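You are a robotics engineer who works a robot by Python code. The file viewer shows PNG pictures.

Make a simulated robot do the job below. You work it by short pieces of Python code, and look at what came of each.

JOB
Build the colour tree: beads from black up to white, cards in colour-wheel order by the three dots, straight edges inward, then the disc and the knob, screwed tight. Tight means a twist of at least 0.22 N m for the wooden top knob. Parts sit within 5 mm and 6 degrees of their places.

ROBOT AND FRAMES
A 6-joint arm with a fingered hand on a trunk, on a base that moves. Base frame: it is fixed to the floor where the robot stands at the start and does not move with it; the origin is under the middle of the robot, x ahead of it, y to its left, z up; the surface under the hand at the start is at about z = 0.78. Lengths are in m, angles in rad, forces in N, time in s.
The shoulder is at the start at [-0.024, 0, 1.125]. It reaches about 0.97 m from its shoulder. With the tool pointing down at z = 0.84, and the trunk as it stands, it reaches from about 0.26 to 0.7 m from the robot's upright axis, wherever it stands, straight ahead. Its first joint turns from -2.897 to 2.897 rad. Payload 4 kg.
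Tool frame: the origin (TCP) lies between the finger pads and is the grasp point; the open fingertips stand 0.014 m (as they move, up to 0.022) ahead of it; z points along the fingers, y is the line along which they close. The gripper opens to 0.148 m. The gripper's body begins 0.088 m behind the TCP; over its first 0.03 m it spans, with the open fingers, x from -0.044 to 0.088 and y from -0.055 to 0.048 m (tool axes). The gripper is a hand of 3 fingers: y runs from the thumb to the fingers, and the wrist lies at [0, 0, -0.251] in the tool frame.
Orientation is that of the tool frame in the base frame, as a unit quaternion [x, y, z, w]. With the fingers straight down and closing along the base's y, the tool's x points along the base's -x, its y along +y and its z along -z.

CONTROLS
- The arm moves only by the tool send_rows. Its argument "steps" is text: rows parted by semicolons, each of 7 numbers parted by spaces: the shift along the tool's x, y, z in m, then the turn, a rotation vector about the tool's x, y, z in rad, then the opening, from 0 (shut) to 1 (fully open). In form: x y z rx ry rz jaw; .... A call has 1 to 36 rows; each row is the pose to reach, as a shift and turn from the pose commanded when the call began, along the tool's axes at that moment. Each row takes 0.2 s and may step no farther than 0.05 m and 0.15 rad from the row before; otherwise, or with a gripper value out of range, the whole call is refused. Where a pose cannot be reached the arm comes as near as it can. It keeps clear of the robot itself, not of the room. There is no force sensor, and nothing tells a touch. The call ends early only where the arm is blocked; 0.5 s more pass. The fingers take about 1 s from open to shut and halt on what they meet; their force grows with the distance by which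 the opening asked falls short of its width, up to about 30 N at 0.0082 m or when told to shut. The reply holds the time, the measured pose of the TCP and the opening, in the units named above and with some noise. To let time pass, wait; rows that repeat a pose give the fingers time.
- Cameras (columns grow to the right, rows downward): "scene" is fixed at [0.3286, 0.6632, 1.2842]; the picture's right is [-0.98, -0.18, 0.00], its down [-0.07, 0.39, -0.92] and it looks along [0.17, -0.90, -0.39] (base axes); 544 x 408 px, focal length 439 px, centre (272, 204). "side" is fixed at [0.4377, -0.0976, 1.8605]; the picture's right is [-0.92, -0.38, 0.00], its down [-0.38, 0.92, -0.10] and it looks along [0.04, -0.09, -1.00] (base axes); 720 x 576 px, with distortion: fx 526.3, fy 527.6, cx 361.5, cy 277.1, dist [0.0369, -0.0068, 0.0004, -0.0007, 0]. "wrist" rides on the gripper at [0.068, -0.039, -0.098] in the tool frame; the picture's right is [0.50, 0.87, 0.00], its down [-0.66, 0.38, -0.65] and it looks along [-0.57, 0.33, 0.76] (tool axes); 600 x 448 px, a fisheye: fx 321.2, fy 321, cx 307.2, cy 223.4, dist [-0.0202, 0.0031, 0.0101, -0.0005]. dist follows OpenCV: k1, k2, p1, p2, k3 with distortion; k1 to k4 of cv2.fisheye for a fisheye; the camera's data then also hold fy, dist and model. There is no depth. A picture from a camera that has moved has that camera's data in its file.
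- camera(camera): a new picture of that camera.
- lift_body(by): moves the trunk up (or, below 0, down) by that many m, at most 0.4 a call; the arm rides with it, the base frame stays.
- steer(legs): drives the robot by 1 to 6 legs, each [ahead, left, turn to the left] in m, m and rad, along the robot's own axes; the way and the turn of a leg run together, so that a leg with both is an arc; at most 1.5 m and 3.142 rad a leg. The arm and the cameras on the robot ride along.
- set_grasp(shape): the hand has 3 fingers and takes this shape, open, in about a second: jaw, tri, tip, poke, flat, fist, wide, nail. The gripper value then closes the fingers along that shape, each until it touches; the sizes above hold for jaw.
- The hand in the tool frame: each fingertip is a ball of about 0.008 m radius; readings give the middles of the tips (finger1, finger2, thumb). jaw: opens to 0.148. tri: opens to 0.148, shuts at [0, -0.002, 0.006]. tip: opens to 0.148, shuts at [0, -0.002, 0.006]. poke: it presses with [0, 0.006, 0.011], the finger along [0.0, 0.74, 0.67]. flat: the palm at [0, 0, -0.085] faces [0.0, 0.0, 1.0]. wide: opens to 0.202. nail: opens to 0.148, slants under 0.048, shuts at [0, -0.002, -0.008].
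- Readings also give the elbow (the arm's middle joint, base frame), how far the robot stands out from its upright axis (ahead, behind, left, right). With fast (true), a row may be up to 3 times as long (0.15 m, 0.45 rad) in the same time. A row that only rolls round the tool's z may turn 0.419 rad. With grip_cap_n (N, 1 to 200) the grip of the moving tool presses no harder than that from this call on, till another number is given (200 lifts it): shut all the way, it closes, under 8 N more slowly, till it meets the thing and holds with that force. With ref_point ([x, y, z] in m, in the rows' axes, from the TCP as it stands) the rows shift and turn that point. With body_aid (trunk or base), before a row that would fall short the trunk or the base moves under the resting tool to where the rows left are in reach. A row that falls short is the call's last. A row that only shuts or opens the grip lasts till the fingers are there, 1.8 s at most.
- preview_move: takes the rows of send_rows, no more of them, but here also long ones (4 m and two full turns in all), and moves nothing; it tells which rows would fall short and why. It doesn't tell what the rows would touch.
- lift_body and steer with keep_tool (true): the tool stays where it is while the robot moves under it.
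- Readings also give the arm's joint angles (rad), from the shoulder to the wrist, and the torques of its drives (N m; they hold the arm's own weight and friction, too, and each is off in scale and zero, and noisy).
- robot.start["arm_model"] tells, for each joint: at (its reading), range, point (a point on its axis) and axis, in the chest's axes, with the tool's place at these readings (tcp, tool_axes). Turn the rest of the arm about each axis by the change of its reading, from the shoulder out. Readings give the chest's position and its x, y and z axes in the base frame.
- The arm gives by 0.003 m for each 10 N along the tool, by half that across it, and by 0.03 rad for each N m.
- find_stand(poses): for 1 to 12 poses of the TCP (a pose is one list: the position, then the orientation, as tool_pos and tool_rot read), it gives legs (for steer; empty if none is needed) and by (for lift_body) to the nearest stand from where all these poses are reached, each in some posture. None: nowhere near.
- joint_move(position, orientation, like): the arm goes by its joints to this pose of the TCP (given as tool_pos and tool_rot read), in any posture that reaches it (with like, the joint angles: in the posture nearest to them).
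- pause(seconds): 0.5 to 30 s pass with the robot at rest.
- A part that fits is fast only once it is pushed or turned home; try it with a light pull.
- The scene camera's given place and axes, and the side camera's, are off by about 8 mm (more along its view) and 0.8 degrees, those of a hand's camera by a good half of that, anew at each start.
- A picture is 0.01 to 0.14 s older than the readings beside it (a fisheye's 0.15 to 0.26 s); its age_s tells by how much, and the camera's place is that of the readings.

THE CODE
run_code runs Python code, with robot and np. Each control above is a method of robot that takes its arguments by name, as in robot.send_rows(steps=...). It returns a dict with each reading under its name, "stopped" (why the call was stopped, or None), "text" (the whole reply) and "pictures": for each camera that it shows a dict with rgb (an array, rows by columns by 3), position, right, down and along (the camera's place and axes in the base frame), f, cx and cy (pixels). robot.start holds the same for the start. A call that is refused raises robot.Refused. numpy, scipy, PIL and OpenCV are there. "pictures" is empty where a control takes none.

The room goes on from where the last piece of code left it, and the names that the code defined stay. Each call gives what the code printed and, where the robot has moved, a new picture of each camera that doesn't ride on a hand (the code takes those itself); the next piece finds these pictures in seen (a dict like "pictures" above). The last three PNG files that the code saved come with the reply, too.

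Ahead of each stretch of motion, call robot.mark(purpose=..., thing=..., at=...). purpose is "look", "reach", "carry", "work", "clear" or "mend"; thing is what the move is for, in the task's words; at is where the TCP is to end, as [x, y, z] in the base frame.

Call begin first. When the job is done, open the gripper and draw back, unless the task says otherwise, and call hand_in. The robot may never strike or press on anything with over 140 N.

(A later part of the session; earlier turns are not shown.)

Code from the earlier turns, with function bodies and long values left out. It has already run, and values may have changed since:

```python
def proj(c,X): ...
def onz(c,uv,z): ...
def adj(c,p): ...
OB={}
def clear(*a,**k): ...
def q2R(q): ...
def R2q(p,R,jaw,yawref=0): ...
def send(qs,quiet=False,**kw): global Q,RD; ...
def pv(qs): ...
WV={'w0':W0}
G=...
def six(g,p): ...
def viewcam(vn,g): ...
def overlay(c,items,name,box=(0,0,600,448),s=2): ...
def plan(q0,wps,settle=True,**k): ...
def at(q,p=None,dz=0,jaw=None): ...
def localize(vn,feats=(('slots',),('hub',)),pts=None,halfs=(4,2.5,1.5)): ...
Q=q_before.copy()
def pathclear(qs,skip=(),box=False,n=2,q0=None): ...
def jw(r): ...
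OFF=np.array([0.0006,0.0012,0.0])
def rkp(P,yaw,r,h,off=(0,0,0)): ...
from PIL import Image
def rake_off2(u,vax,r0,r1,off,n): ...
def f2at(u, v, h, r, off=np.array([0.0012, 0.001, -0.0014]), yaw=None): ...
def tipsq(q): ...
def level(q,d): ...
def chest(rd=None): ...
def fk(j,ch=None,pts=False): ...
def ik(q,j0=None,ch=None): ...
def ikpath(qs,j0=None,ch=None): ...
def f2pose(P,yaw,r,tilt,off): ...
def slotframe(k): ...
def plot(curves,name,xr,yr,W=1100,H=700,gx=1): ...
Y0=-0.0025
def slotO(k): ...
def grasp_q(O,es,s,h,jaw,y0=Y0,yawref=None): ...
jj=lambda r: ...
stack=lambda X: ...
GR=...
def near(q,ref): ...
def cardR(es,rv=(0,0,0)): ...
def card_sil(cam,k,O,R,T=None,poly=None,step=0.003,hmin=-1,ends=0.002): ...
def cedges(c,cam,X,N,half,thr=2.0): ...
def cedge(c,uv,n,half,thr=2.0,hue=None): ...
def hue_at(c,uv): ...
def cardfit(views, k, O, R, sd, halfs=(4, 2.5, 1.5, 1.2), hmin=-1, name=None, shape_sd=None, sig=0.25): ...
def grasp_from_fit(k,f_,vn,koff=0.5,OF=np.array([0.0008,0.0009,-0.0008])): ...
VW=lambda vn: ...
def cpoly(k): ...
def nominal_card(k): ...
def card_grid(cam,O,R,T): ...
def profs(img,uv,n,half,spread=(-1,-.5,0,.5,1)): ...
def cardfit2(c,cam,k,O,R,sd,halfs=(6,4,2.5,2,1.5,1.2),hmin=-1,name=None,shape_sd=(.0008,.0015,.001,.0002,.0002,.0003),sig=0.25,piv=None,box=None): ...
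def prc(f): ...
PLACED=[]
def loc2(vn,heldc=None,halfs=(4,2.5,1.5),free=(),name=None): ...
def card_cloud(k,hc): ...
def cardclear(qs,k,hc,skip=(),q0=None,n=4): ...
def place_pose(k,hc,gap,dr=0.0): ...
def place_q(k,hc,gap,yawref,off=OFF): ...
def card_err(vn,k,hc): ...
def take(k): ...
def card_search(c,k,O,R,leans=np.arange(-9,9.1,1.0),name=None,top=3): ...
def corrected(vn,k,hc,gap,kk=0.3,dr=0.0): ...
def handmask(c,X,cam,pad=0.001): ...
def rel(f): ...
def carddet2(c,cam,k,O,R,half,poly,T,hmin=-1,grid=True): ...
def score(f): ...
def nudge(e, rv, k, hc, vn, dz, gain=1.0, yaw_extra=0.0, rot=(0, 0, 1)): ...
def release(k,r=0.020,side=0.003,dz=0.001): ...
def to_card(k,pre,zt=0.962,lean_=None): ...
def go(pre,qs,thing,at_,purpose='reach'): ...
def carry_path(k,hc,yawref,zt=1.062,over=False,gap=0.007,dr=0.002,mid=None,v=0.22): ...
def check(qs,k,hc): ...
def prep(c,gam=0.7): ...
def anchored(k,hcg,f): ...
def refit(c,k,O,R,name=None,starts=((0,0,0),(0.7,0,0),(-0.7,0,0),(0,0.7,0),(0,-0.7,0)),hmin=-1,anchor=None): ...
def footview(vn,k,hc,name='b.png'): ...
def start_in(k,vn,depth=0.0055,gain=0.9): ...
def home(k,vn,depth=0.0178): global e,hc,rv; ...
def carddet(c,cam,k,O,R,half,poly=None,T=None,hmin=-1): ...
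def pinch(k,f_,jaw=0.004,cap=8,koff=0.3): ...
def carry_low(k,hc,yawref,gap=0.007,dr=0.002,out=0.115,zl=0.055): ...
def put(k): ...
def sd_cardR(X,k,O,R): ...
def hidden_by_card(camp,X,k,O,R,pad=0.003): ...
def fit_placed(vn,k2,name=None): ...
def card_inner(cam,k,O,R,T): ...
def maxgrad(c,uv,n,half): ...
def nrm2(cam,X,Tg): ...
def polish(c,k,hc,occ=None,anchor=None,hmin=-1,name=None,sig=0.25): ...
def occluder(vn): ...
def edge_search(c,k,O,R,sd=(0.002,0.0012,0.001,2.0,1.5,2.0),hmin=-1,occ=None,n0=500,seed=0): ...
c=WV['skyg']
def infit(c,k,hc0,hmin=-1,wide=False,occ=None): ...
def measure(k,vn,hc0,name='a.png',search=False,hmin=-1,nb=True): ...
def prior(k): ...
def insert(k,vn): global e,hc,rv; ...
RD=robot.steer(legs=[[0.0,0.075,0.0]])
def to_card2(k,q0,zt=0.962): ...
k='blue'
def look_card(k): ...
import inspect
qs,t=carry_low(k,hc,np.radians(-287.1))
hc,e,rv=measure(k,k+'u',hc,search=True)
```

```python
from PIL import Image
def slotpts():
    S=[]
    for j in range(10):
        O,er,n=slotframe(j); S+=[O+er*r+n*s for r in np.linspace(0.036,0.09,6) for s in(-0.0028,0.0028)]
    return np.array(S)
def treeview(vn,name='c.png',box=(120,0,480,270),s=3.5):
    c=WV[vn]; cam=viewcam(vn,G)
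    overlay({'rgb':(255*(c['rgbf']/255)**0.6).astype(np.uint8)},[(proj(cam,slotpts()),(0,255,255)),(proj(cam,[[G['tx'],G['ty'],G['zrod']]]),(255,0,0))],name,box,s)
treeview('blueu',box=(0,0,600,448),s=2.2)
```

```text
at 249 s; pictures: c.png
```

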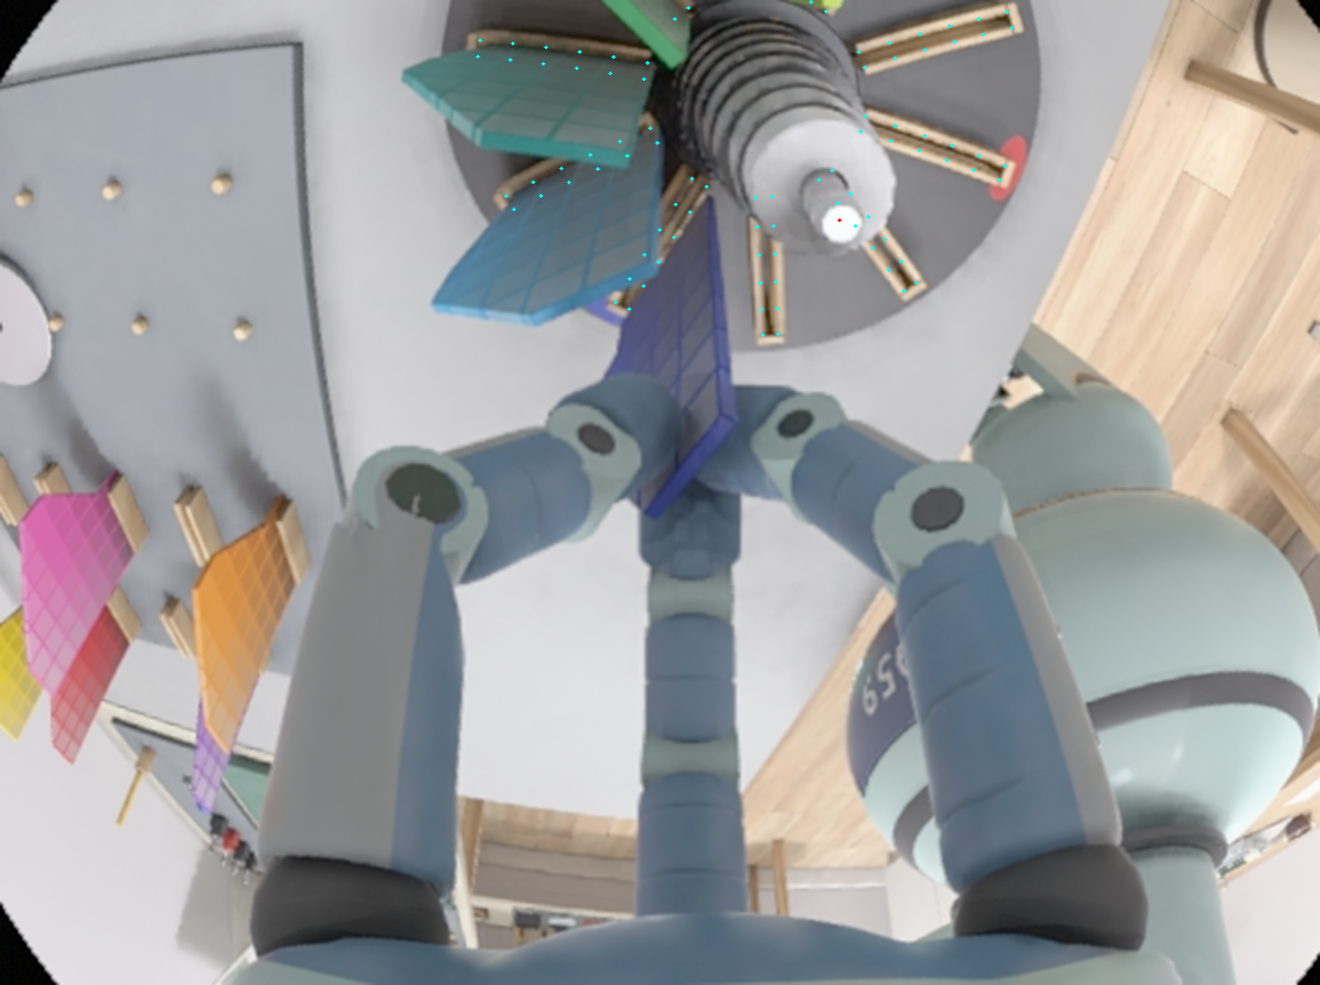

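```python
t=corrected(k+'u',k,hc,0.0025,kk=0.2); print(((t-Q)[:3]*1000).round(2),np.degrees((t-Q)[3:6]).round(2)); send(plan(Q,[t],v=0.03,w=0.2))
hc,e,rv=measure(k,k+'v',hc,nb=False)
```

```text
[ 0.69 -2.91 -5.24] [ 1.   -0.41 -0.89]
t=250.2 pos=[ 0.3049 -0.2731  0.9369] yaw=-286.5 tilt=[ 0. -1.] err_mm=[-0.7  3.   1.3] w=0.0022 stop=None
   tips [[0.0056, 0.0045, 0.0055], [-0.006, 0.0036, 0.005], [0.0004, -0.0099, 0.006]] j [0.742, 0.209, 0.0, 2.328, 0.215, 0.501, 2.505] tq [1.5, -11.92, -0.83, -5.46, 0.19, 0.07, 0.12]
loc bluev [60, 4] 0.17 [ 0.61 -1.08 -0.58 -1.87 -1.52  1.37]
shift mm [0.94 0.48 0.51] rot deg [ 1.36  0.06 -0.89] shape [ 0.  -0.1  0.   0.2 -0.   0. ] bottom [-11.84   0.58 122.47] +- [0.28 0.15 0.46] res 0.2 (58, 72, 3)
bottom-slot (radial,side,gap) mm [0.55 0.11 2.87] card rot deg (lean,in-plane,yaw) [ 0.26 -0.16 -0.11] tool-cmd [0.2  1.81 0.05]
shift mm [0.75 0.38 0.52] rot deg [ 1.34  0.12 -0.97] shape [ 0.  -0.1  0.   0.1 -0.  -0. ] bottom [-11.52   0.44 122.47] +- [0.32 0.17 0.54] res 0.25 (58, 101, 0)
bottom-slot (radial,side,gap) mm [ 0.23 -0.03  2.87] card rot deg (lean,in-plane,yaw) [ 0.24 -0.09 -0.19] tool-cmd [0.2  1.81 0.05]
bottom-slot (radial,side,gap) mm [0.39 0.04 2.87] card rot deg (lean,in-plane,yaw) [ 0.25 -0.13 -0.15] tool-cmd [0.2  1.81 0.05]
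at 250 s; pictures: scene, side, a.png, b.png
```

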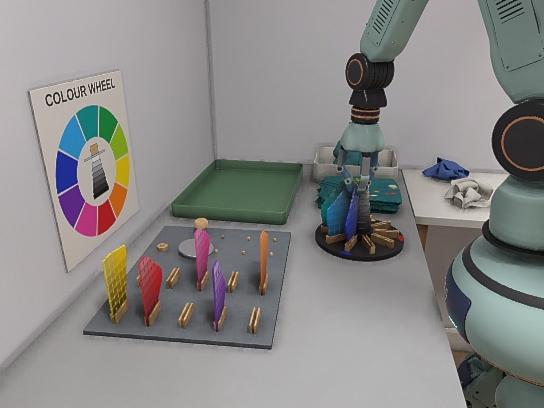

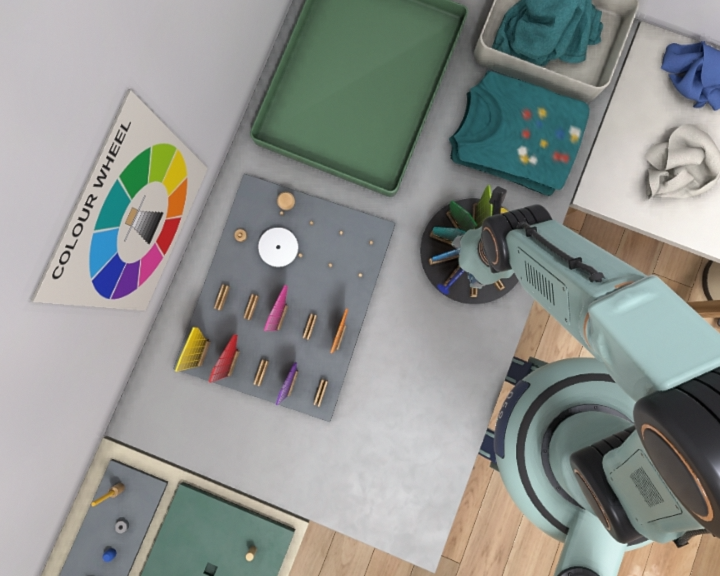

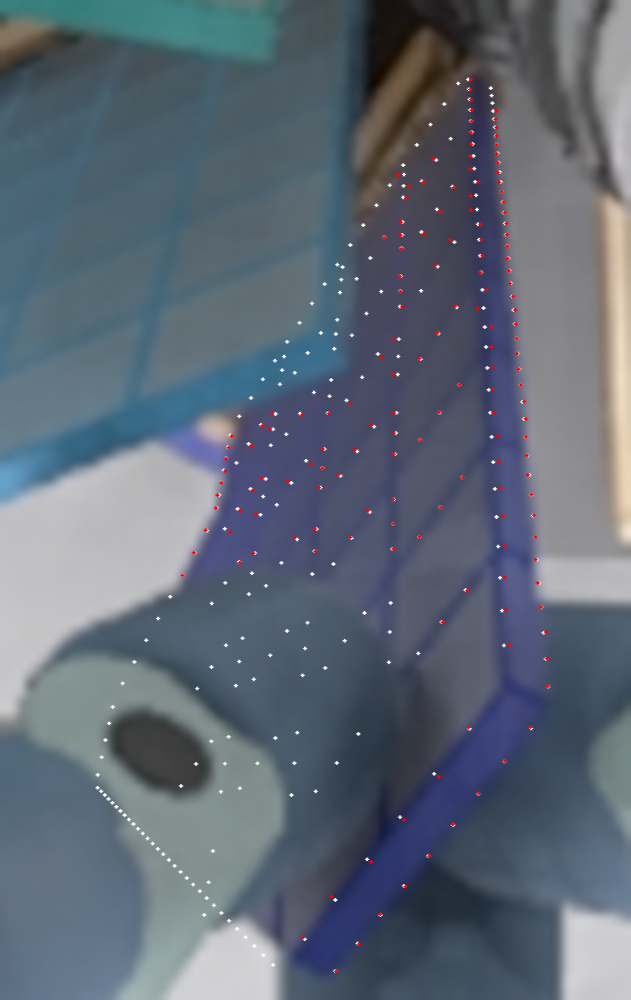

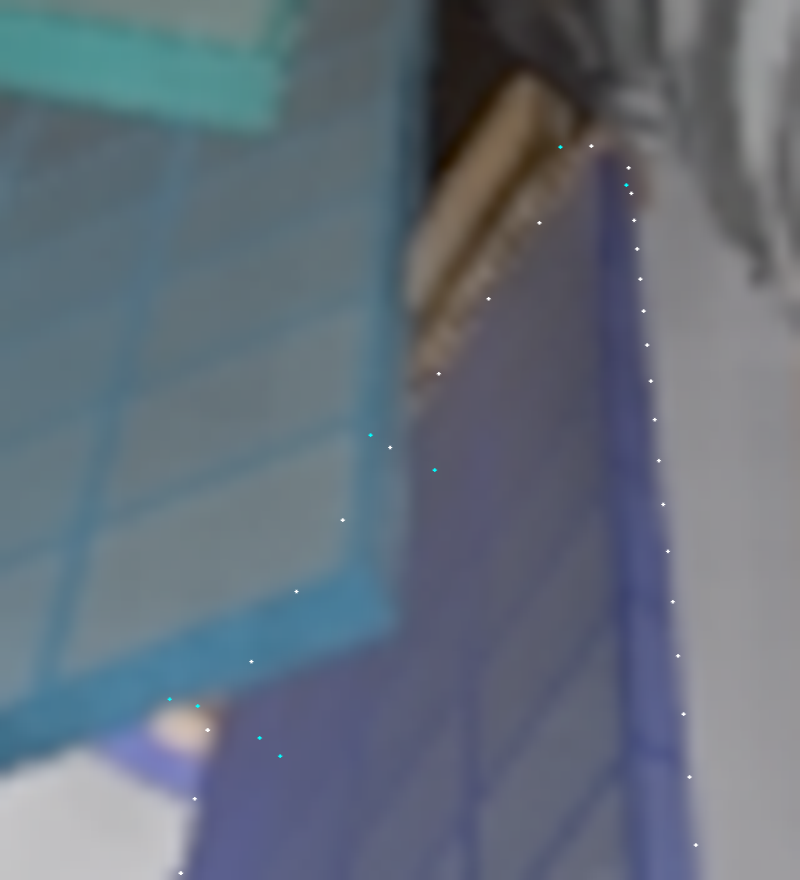

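```python
insert(k,k+'v')
```

```text
t=251.5 pos=[ 0.3045 -0.2738  0.9277] yaw=-286.0 tilt=[ 0.1 -1.1] err_mm=[-1.   2.7  0.4] w=0.0022 stop=None
   tips [[0.0056, 0.0045, 0.0055], [-0.006, 0.0036, 0.005], [0.0004, -0.0099, 0.006]] j [0.74, 0.23, 0.0, 2.332, 0.223, 0.476, 2.487] tq [1.73, -13.01, -0.86, -4.81, 0.27, -0.06, 0.11]
loc bluew [61, 4] 0.32 [ 1.03 -1.26  0.77 -0.88 -0.68  1.5 ]
shift mm [0.8  0.5  0.45] rot deg [ 1.2  -0.29 -0.84] shape [-0.   0.2  0.   0.2 -0.  -0. ] bottom [-12.41   0.29 122.47] +- [0.28 0.16 0.47] res 0.2 (54, 63, 0)
bottom-slot (radial,side,gap) mm [ 0.6   0.13 -4.55] card rot deg (lean,in-plane,yaw) [ 0.22 -0.57  0.41] tool-cmd [0.09 1.56 0.98]
shift mm [0.68 0.45 0.43] rot deg [ 1.23 -0.22 -0.9 ] shape [-0.   0.1  0.   0.1 -0.  -0. ] bottom [-12.15   0.27 122.5 ] +- [0.33 0.18 0.54] res 0.24 (54, 85, 0)
bottom-slot (radial,side,gap) mm [ 0.35  0.1  -4.58] card rot deg (lean,in-plane,yaw) [ 0.24 -0.5   0.35] tool-cmd [0.09 1.56 0.98]
bottom-slot (radial,side,gap) mm [ 0.47  0.12 -4.56] card rot deg (lean,in-plane,yaw) [ 0.23 -0.54  0.38] tool-cmd [0.09 1.56 0.98]
moved in hand 0.7 z err 0.4
t=252.4 pos=[ 0.3055 -0.2747  0.9148] yaw=-286.0 tilt=[ 0.1 -1.1] err_mm=[-0.   2.1  0.6] w=0.0022 stop=None
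   tips [[0.0056, 0.0045, 0.0055], [-0.006, 0.0036, 0.005], [0.0004, -0.0099, 0.006]] j [0.738, 0.265, 0.0, 2.335, 0.241, 0.44, 2.47] tq [1.32, -12.84, -1.13, -4.11, 0.3, -0.1, 0.13]
loc bluez [50, 3] 0.23 [ 0.34 -0.97  0.81 -0.57  0.52  0.49]
shift mm [0.78 0.48 0.31] rot deg [ 1.36 -0.23 -1.08] shape [ 0.  0.  0.  0.  0. -0.] bottom [-12.28   0.54 122.61] +- [0.37 0.25 0.57] res 0.21 (43, 62, 0)
bottom-slot (radial,side,gap) mm [ -0.07   0.09 -17.61] card rot deg (lean,in-plane,yaw) [ 0.39 -0.54  0.15] tool-cmd [0.24 1.19 1.1 ]
at 252 s; pictures: scene, side, b.png, a.png
```

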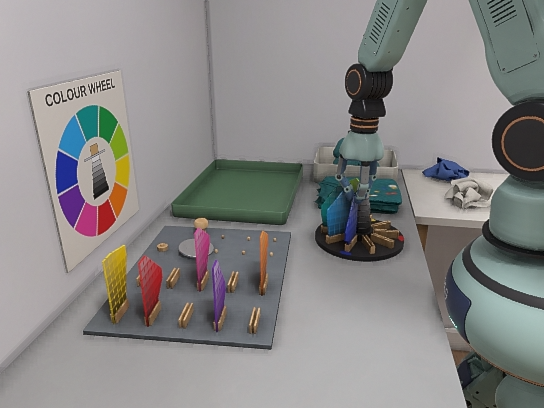

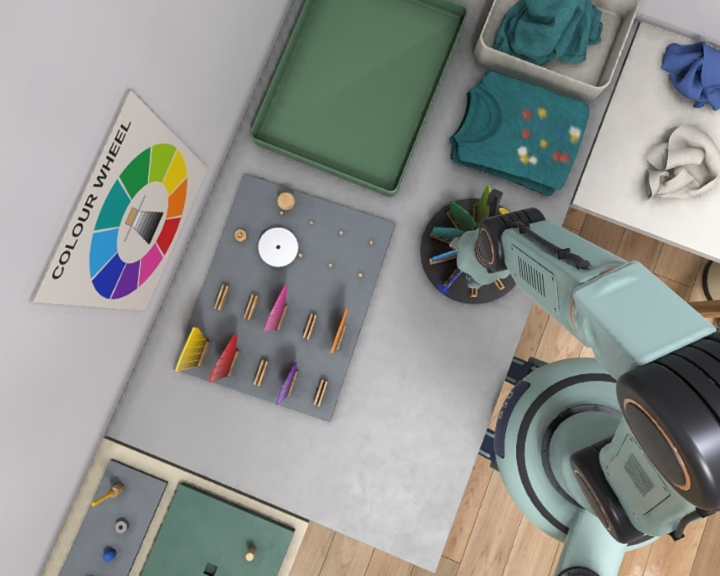

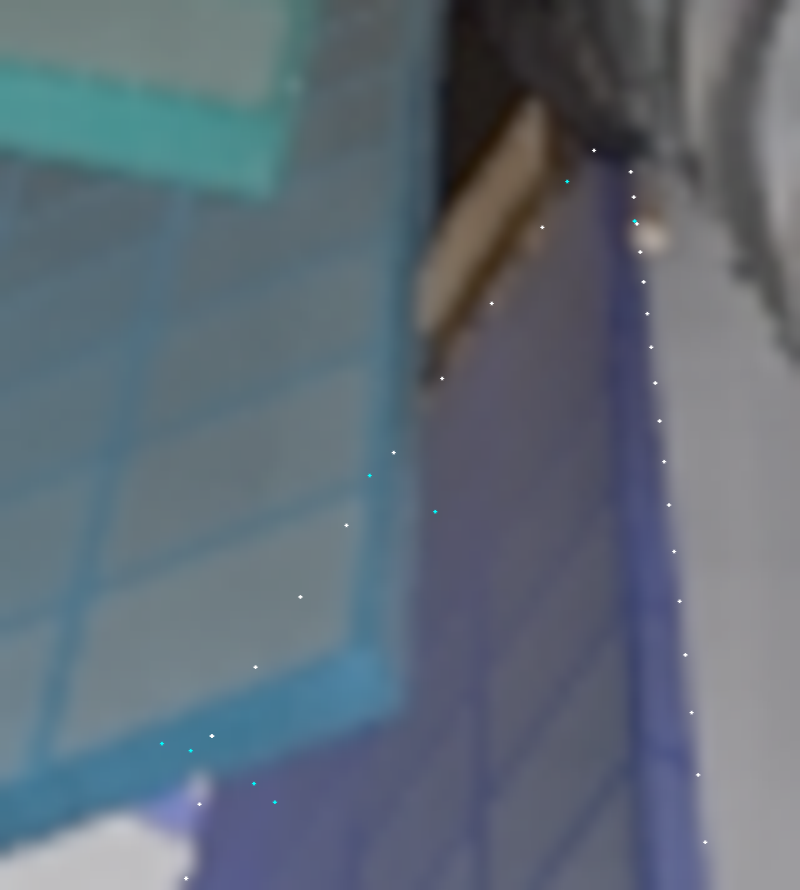

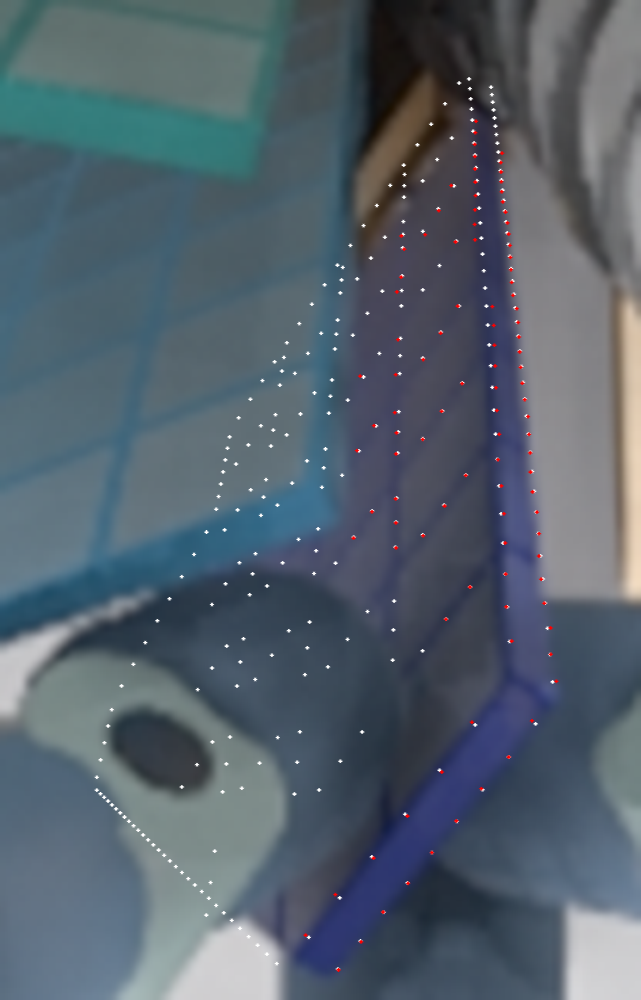

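```python
pre=release(k,r=0.018,side=0.003,dz=0.0025); qs,g=to_card('purple',pre)
print(pathclear(pre)); print(pathclear(qs,q0=pre[-1])); al=np.vstack([pre,qs]); print(len(al),pv(al[:36])); J=ikpath(al); print(J[:,5].min(),J[:,6].min(),J[:,6].max())
print(np.c_[al[:,:3].round(3),np.degrees(al[:,3]).round(0),al[:,6].round(3)])
```

```text
[(-4.8, 'T_blue', 'f1'), (-3.7, 'T_sky', 'th')]
[(-1.2, 'T_sky', 'th'), (0.9, 'T_blue', 'f1'), (7.0, 'purple', 'f1'), (28.6, 'orange', 'f2')]
32 every row is in reach
0.4455195560437244 0.18242489262329906 2.482743452732967
[[   0.304   -0.276    0.917 -286.       0.135]
 [   0.303   -0.276    0.917 -286.       0.135]
 [   0.303   -0.276    0.927 -286.       0.135]
 [   0.303   -0.275    0.952 -286.       0.135]
 [   0.31    -0.264    0.965 -279.       0.139]
 [   0.32    -0.251    0.966 -271.       0.144]
 [   0.329   -0.238    0.966 -263.       0.149]
 [   0.338   -0.224    0.965 -255.       0.154]
 [   0.347   -0.211    0.965 -247.       0.159]
 [   0.356   -0.198    0.965 -239.       0.164]
 [   0.365   -0.184    0.965 -231.       0.168]
 [   0.374   -0.171    0.965 -223.       0.173]
 [   0.383   -0.157    0.965 -215.       0.178]
 [   0.393   -0.144    0.964 -207.       0.183]
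 [   0.402   -0.131    0.964 -199.       0.188]
 [   0.411   -0.117    0.964 -191.       0.193]
 [   0.42    -0.104    0.964 -183.       0.198]
 [   0.429   -0.09     0.964 -175.       0.202]
 [   0.438   -0.077    0.964 -167.       0.207]
 [   0.447   -0.064    0.963 -159.       0.212]
 [   0.457   -0.05     0.963 -151.       0.217]
 [   0.466   -0.037    0.963 -143.       0.222]
 [   0.475   -0.023    0.963 -135.       0.227]
 [   0.484   -0.01     0.963 -127.       0.232]
 [   0.493    0.003    0.963 -119.       0.237]
 [   0.502    0.017    0.963 -111.       0.241]
 [   0.511    0.03     0.962 -103.       0.246]
 [   0.52     0.044    0.962  -95.       0.251]
 [   0.529    0.057    0.957  -89.       0.255]
 [   0.536    0.066    0.939  -86.       0.257]
 [   0.538    0.069    0.93   -86.       0.257]
 [   0.538    0.069    0.929  -86.       0.257]]
at 252 s; pictures: scene, side
```

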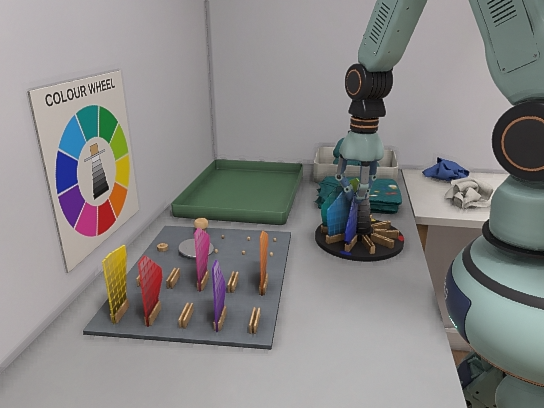

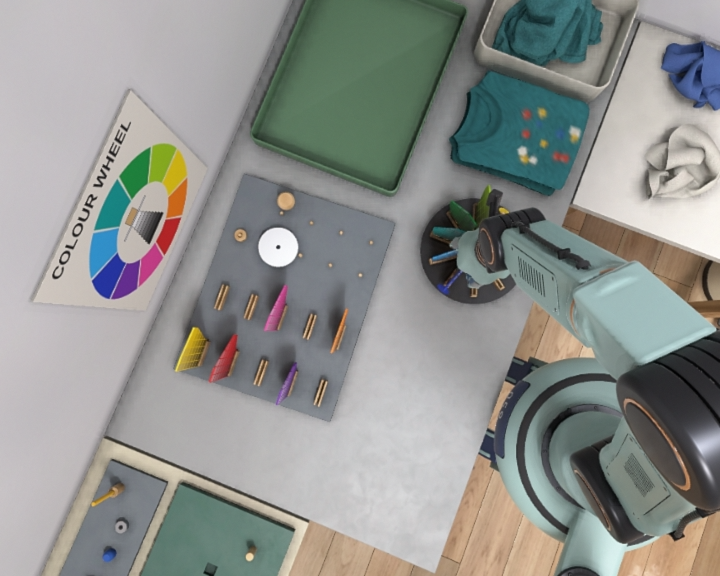

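```python
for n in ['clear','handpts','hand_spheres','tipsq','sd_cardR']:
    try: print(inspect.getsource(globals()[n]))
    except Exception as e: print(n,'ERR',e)
PLACED.remove('blue')
for r,side,dz in ((0.018,0.003,0.0025),(0.0165,0.003,0.003),(0.0165,0.002,0.004),(0.017,0.0025,0.005)):
    n=cardR(slotO(k)[1])[:,1]; a=at(Q,Q[:3]+[0.0002,0.0012,0.0011+dz]+n*side); a[6]=jj(r)
    print(r,side,dz,clear(a[:3],q2R(a),r,n=3))
PLACED.append('blue'); print(PLACED,GR,Y0)
```

```text
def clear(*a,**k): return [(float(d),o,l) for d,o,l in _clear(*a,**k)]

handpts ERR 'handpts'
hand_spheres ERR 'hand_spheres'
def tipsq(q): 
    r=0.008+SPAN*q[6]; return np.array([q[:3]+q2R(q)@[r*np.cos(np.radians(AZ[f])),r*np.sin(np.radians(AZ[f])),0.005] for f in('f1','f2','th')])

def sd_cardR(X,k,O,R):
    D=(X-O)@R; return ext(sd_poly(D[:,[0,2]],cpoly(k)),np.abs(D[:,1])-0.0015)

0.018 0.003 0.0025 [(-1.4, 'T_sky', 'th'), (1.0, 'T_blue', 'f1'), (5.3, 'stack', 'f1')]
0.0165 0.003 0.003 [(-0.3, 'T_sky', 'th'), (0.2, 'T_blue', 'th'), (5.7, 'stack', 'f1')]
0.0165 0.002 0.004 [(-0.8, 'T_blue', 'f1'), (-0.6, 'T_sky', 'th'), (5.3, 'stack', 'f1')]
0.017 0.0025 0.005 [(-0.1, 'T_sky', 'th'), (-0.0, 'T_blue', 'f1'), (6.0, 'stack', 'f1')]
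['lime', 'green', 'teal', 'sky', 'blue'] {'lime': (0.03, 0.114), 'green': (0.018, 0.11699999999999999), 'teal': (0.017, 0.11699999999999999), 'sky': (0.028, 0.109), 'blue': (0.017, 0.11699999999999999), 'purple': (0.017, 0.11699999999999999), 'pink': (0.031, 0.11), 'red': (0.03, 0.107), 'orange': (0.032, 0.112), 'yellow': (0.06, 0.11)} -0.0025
at 252 s; pictures: none, as the robot has not moved
```

```python
PLACED.remove('blue')
pre=release(k,r=0.0172,side=0.003,dz=0.003); qs,g=to_card('purple',pre)
go(pre,qs,'purple card',g[:3]); k='purple'; f_=look_card(k)
```

```text
t=259.7 pos=[0.5388 0.0704 0.9284] yaw=-86.4 tilt=[-0.4  0.1] err_mm=[ 1.   1.3 -0.9] w=0.0361 stop=None
   tips [[0.0236, 0.0126, 0.0061], [-0.0229, 0.0126, 0.0069], [0.0005, -0.0265, 0.0054]] j [-0.229, 0.503, 0.0, 1.759, -0.052, 0.754, 0.202] tq [0.1, -18.21, -0.78, -6.23, 0.33, 0.04, 0.1]
shift mm [ 0.59 -0.79  1.05] rot deg [-0.03  0.04  0.02] shape [-0.1  0.4  0.  -0.  -0.   0. ] bottom [534.    58.1  790.51] +- [0.4  0.21 0.86] res 0.17 (48, 82, 0)
[86, 87]
at 260 s; pictures: scene, side, a.png
```

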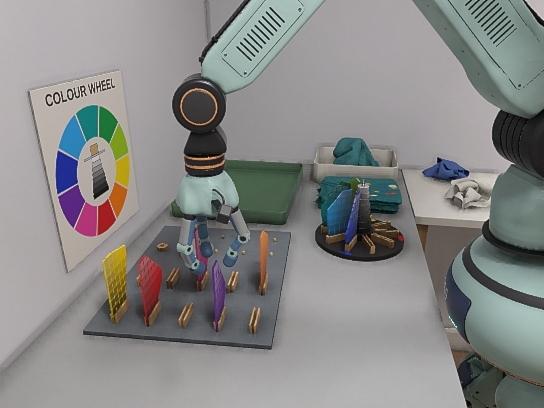

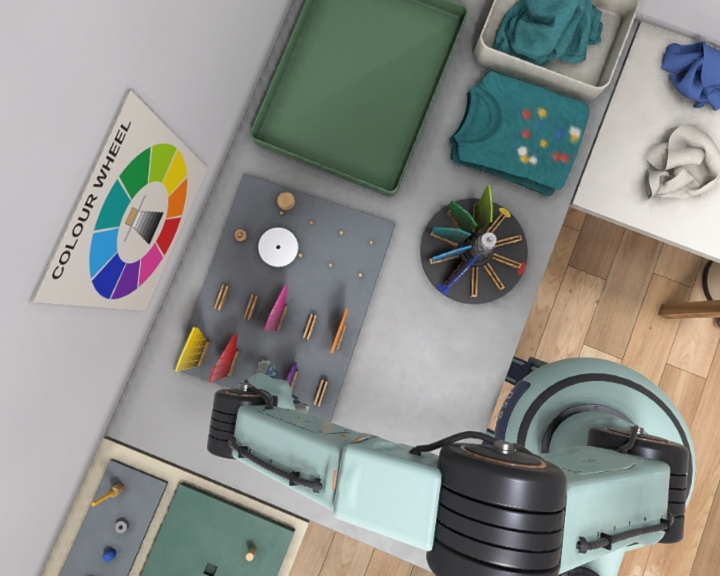

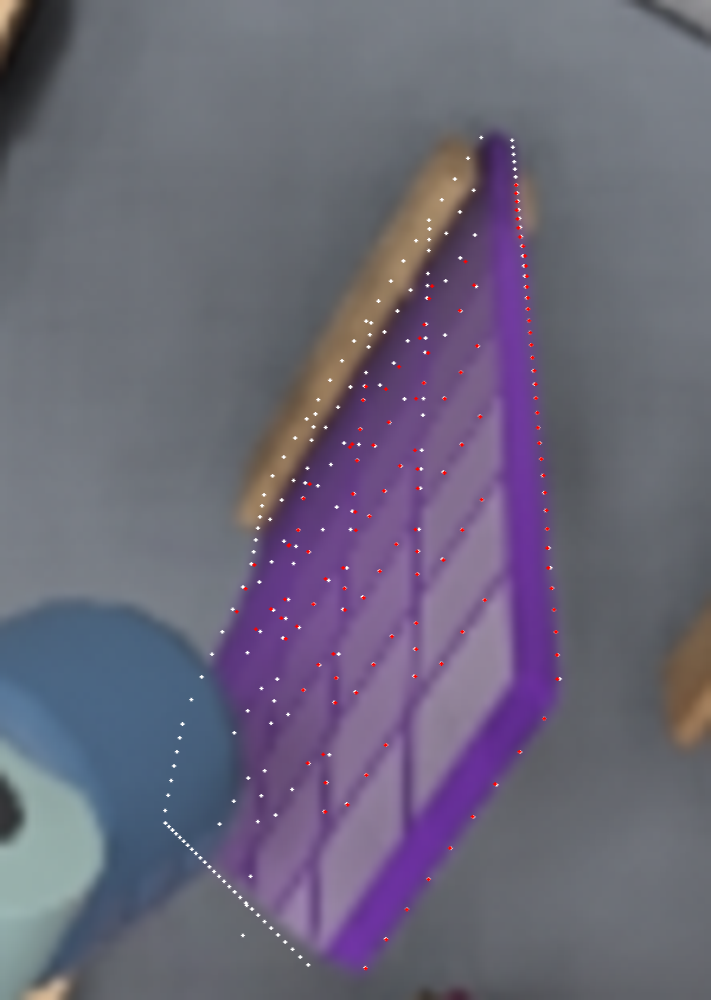

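```python
hc=pinch(k,f_)
def carry_via(k,hc,yawref,vias,gap=0.007,dr=0.002,zl=0.055,v=0.22):
    p,R=place_pose(k,hc,gap,dr); t=R2q(p-OFF,R,Q[6],yawref); er=slotO(k)[1]
    w0=at(Q,dz=0.022); w1=at(Q,dz=zl-0.012); ws=[]
    for (x,y,z,fr) in vias:
        q=Q*(1-fr)+t*fr; q[:3]=[x,y,z]; ws.append(q)
    w3=at(t,t[:3]+er*0.045+[0,0,0.035]); w4=at(t,dz=0.014)
    return plan(Q,[w0,w1]+ws+[w3,w4,t],vs=[0.07,0.12]+[v]*len(ws)+[v,0.13,0.06],blend=[0.004,0.015]+[0.04]*len(ws)+[0.03,0.01]),t
for vias in ([(0.43,0.03,0.975,0.3)],[(0.41,0.02,0.975,0.35)],[(0.42,0.04,0.975,0.25)]):
    qs,t=carry_via(k,hc,np.radians(-251.1),vias); a,b=check(qs,k,hc)
```

```text
move [ -2.8  -1.1 -14.5   0.2]
t=262.1 pos=[0.5367 0.0694 0.9129] yaw=-86.4 tilt=[-0.4  0.1] err_mm=[ 1.7  1.4 -1.9] w=0.0038 stop=None
   tips [[0.0061, 0.0045, 0.0054], [-0.0066, 0.0057, 0.0043], [-0.0004, -0.0099, 0.0055]] j [-0.227, 0.524, 0.0, 1.777, -0.052, 0.716, 0.204] tq [0.34, -18.78, -0.87, -6.24, 0.21, 0.07, 0.06]
shift mm [-0.5  -1.37  1.21] rot deg [ 0.57  0.07 -0.45] shape [-0.   0.1  0.   0.  -0.   0. ] bottom [-10.36  -2.79 121.8 ] +- [0.36 0.21 0.77] res 0.15 (48, 64, 0)
kinematic foot z 123.4
27 card [(26.5, 'stack'), (28.0, 'slots'), (28.4, 'T_blue'), (33.2, 'orange')] hand [(18.3, 'T_blue', 'th'), (21.0, 'rod', 'f1'), (65.3, 'pink', 'f2'), (67.1, 'orange', 'f2')] every row is in reach j4max 2.49 j6min 0.49 j7 0.19 1.87 reach 0.513 0.304
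27 card [(26.5, 'stack'), (28.0, 'slots'), (28.9, 'T_blue'), (32.1, 'orange')] hand [(18.3, 'T_blue', 'th'), (21.0, 'rod', 'f1'), (64.9, 'orange', 'f2'), (65.3, 'pink', 'f2')] every row is in reach j4max 2.5 j6min 0.49 j7 0.19 1.87 reach 0.513 0.302
27 card [(26.5, 'stack'), (28.0, 'slots'), (28.9, 'T_blue'), (33.6, 'h_sky')] hand [(18.3, 'T_blue', 'th'), (21.0, 'rod', 'f1'), (65.3, 'pink', 'f2'), (71.5, 'orange', 'f2')] every row is in reach j4max 2.5 j6min 0.49 j7 0.19 1.86 reach 0.513 0.302
at 262 s; pictures: scene, side, b.png
```

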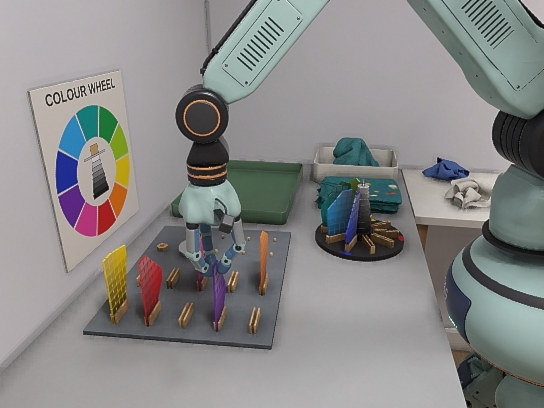

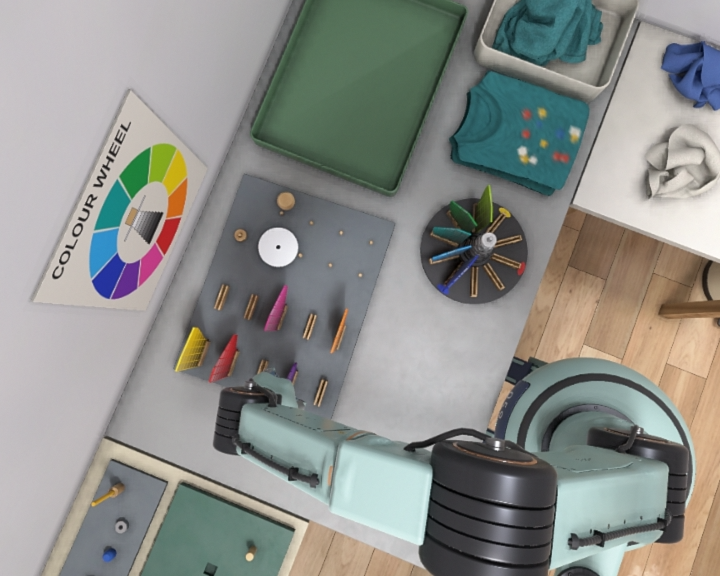

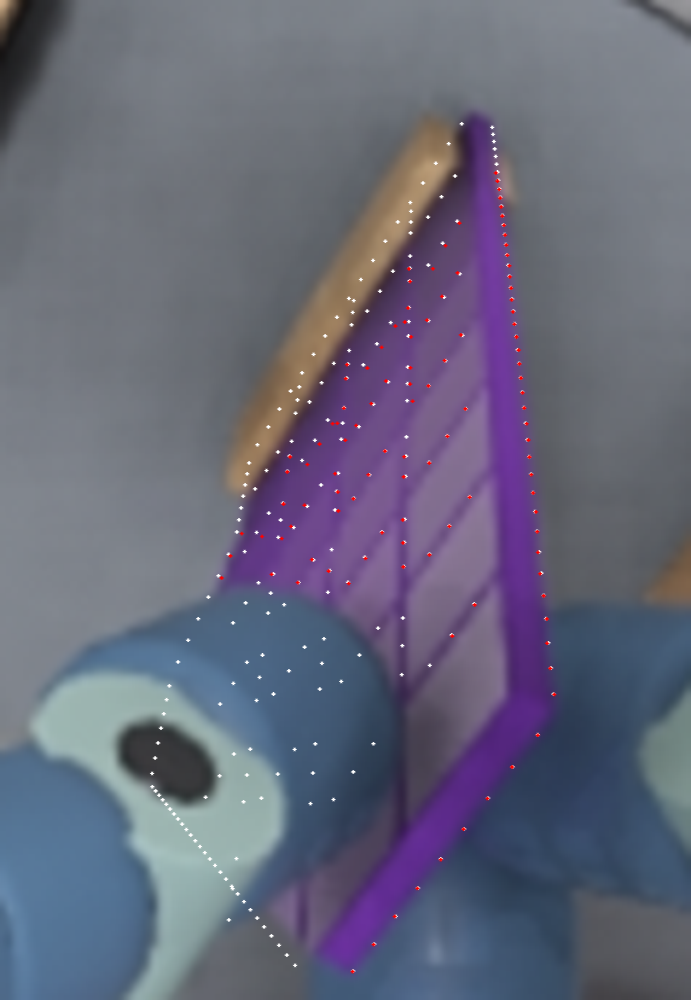

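```python
print(RD['text'])
cs=adj(seen['side'],six(G,'S')); cc=adj(seen['scene'],six(G,'C'))
for px in ((497,430),(510,395),(535,372),(575,358)):
    print(px,[onz(cs,np.array([px]),z).ravel()[:2].round(3) for z in (0.7,0.8,0.9)])
qs,t=carry_via(k,hc,np.radians(-251.1),[(0.43,0.03,0.975,0.3)])
Pn=card_cloud(k,hc)
print([round(float(np.linalg.norm((q[:3]+Pn@q2R(q).T)[:,:2]-[0.063,-0.046],axis=1).min()),3) for q in qs])
```

```text
time: 262.1
tool_pos: [0.5367, 0.0694, 0.9129]
tool_rot: [0.685, 0.729, -0.003, 0.002]
grip_width: 0.0038
shape: jaw
fingertips: [[0.0061, 0.0045, 0.0054], [-0.0066, 0.0057, 0.0043], [-0.0004, -0.0099, 0.0055]]
joint angles: [-0.227, 0.524, 0.0, 1.777, -0.052, 0.716, 0.204]
joint torques: [0.34, -18.78, -0.87, -6.24, 0.21, 0.07, 0.06]
elbow: [0.2906, 0.0059, 1.3987]
joints allow a turn about the tool's z of: [2.793, -3.142]
trunk travel left (down, up): [-0.275, 0.042]
robot x, y, heading: [0.0629, -0.046, 0.001]
stands out: [0.531, 0.278, 0.355, 0.26]
chest position: [0.0085, -0.043, 1.1295]
chest axes: [[0.9912, 0.0, -0.1322], [0.0, 1.0, 0.0], [0.1322, 0.0, 0.9912]]
(497, 430) [array([ 0.097, -0.001]), array([ 0.127, -0.009]), array([ 0.156, -0.017])]
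(510, 395) [array([ 0.097, -0.08 ]), array([ 0.126, -0.081]), array([ 0.156, -0.082])]
(535, 372) [array([ 0.064, -0.145]), array([ 0.097, -0.141]), array([ 0.129, -0.137])]
(575, 358) [array([-0.005, -0.206]), array([ 0.034, -0.196]), array([ 0.072, -0.186])]
[0.476, 0.476, 0.466, 0.443, 0.418, 0.394, 0.371, 0.348, 0.328, 0.309, 0.292, 0.278, 0.264, 0.252, 0.242, 0.233, 0.226, 0.221, 0.217, 0.216, 0.216, 0.219, 0.227, 0.247, 0.262, 0.263, 0.263]
at 262 s; pictures: none, as the robot has not moved
```

```python
robot.mark(purpose='carry',thing='purple card',at=(t[:3]-[0,0,0.024]).round(3).tolist())
send(qs)
hc,e,rv=measure(k,k+'u',hc,search=True)
```

```text
t=267.9 pos=[ 0.2712 -0.2718  0.9402] yaw=-251.0 tilt=[-0.4 -0.4] err_mm=[-0.   2.8  1. ] w=0.0022 stop=None
   tips [[0.0051, 0.0039, 0.0053], [-0.0057, 0.0047, 0.005], [-0.0004, -0.0099, 0.0055]] j [0.801, 0.159, 0.0, 2.403, 0.208, 0.485, 1.831] tq [1.21, -10.73, -0.6, -4.75, 0.26, -0.06, 0.0]
loc purpleu [58, 4] 0.24 [ 0.87 -0.91 -0.27 -1.37 -1.82  1.94]
blue in slot: shift [ 0.2 -0.4 -0.7] rot [-1.22 -0.01  0.12] 0.1 (51, 102, 0)
shift mm [-0.34 -0.62  2.02] rot deg [ 2.38 -0.45 -0.48] shape [ 0.  -0.1  0.   0.  -0.1 -0. ] bottom [-11.6    1.63 120.8 ] +- [0.27 0.14 0.47] res 0.2 (60, 71, 1)
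bottom-slot (radial,side,gap) mm [2.57 4.02 8.13] card rot deg (lean,in-plane,yaw) [ 2.02  0.12 -0.26] tool-cmd [1.16 2.14 0.29]
shift mm [-0.38 -0.63  1.87] rot deg [ 2.34 -0.33 -0.62] shape [ 0.  -0.1  0.  -0.  -0.1 -0. ] bottom [-11.31   1.53 120.97] +- [0.31 0.16 0.55] res 0.24 (61, 103, 0)
bottom-slot (radial,side,gap) mm [2.27 3.92 7.96] card rot deg (lean,in-plane,yaw) [ 1.99  0.24 -0.39] tool-cmd [1.16 2.14 0.29]
bottom-slot (radial,side,gap) mm [2.42 3.97 8.05] card rot deg (lean,in-plane,yaw) [ 2.01  0.18 -0.32] tool-cmd [1.16 2.14 0.29]
at 268 s; pictures: scene, side, a.png, b.png
```

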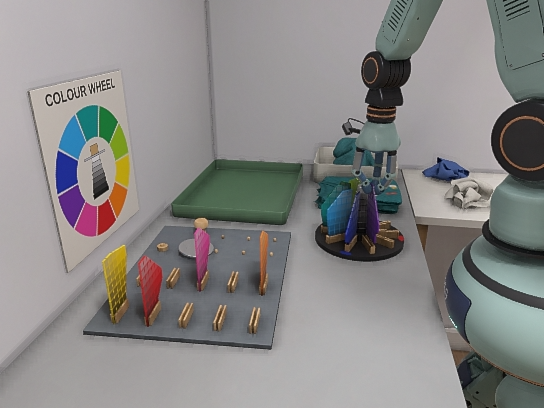

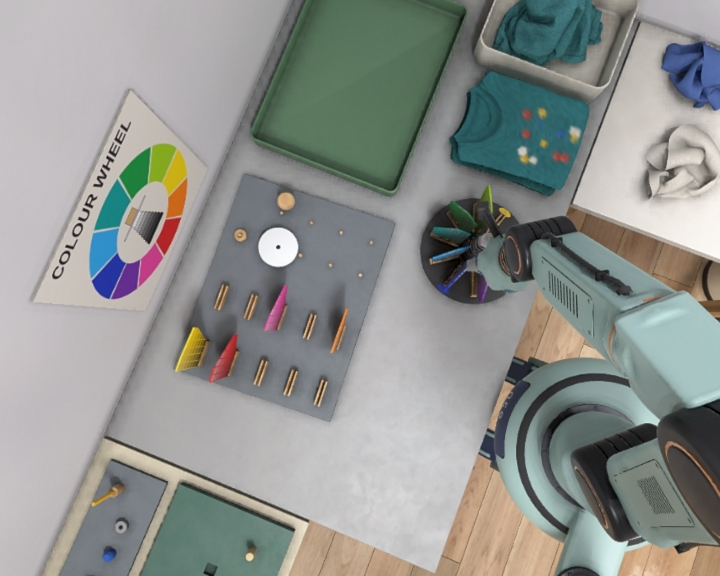

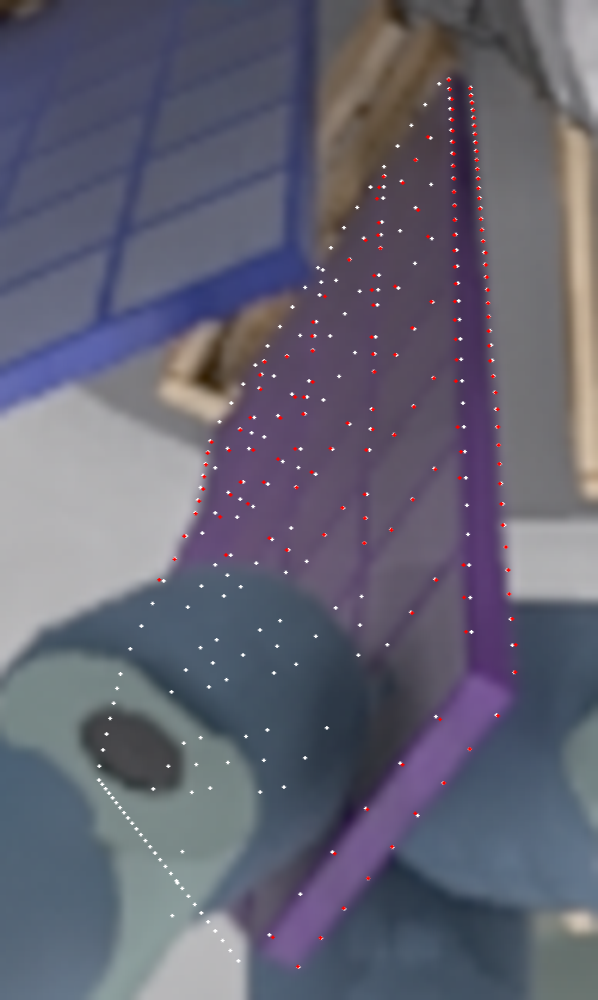

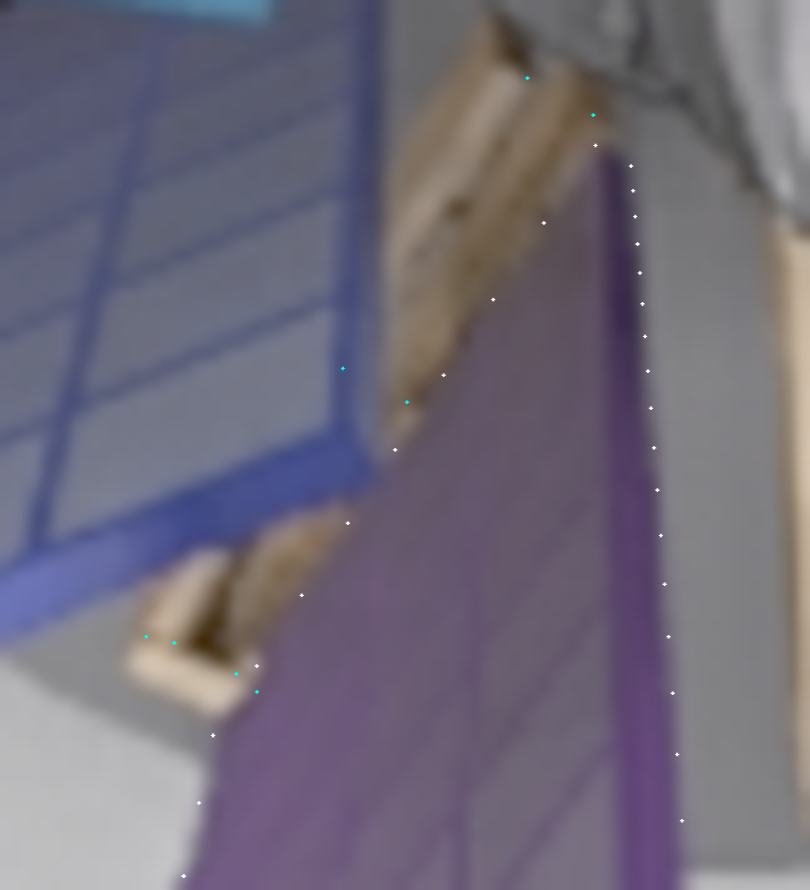

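```python
t=corrected(k+'u',k,hc,0.0025,kk=0.2); print(((t-Q)[:3]*1000).round(2),np.degrees((t-Q)[3:6]).round(2)); send(plan(Q,[t],v=0.03,w=0.2))
hc,e,rv=measure(k,k+'v',hc,nb=False)
```

```text
[ 0.82 -2.54 -5.57] [ 0.32  0.83 -1.84]
t=268.6 pos=[ 0.2726 -0.2754  0.933 ] yaw=-250.5 tilt=[ 0.5 -2.1] err_mm=[ 0.6  1.8 -0.6] w=0.0022 stop=None
   tips [[0.0051, 0.0039, 0.0053], [-0.0057, 0.0047, 0.005], [-0.0004, -0.0099, 0.0055]] j [0.827, 0.175, 0.0, 2.407, 0.293, 0.468, 1.721] tq [1.76, -11.64, -0.86, -4.73, 0.27, 0.02, 0.08]
loc purplev [62, 5] 0.31 [-0.67 -0.14  0.78 -0.01  2.13  1.26]
shift mm [-0.31 -0.62  2.05] rot deg [ 2.42 -0.31 -0.5 ] shape [-0.  0.  0. -0. -0. -0.] bottom [-11.34   1.73 120.79] +- [0.27 0.13 0.47] res 0.19 (65, 71, 6)
bottom-slot (radial,side,gap) mm [0.52 2.51 3.33] card rot deg (lean,in-plane,yaw) [ 0.42 -0.09  0.2 ] tool-cmd [-0.54  1.68  0.96]
shift mm [-0.34 -0.64  1.92] rot deg [ 2.47 -0.33 -0.7 ] shape [-0.   0.1  0.  -0.1 -0.  -0. ] bottom [-11.37   1.76 120.91] +- [0.31 0.16 0.55] res 0.25 (60, 102, 0)
bottom-slot (radial,side,gap) mm [0.55 2.55 3.21] card rot deg (lean,in-plane,yaw) [ 0.47 -0.12  0.  ] tool-cmd [-0.54  1.68  0.96]
bottom-slot (radial,side,gap) mm [0.54 2.53 3.27] card rot deg (lean,in-plane,yaw) [ 0.44 -0.11  0.1 ] tool-cmd [-0.54  1.68  0.96]
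at 269 s; pictures: scene, side, a.png, b.png
```

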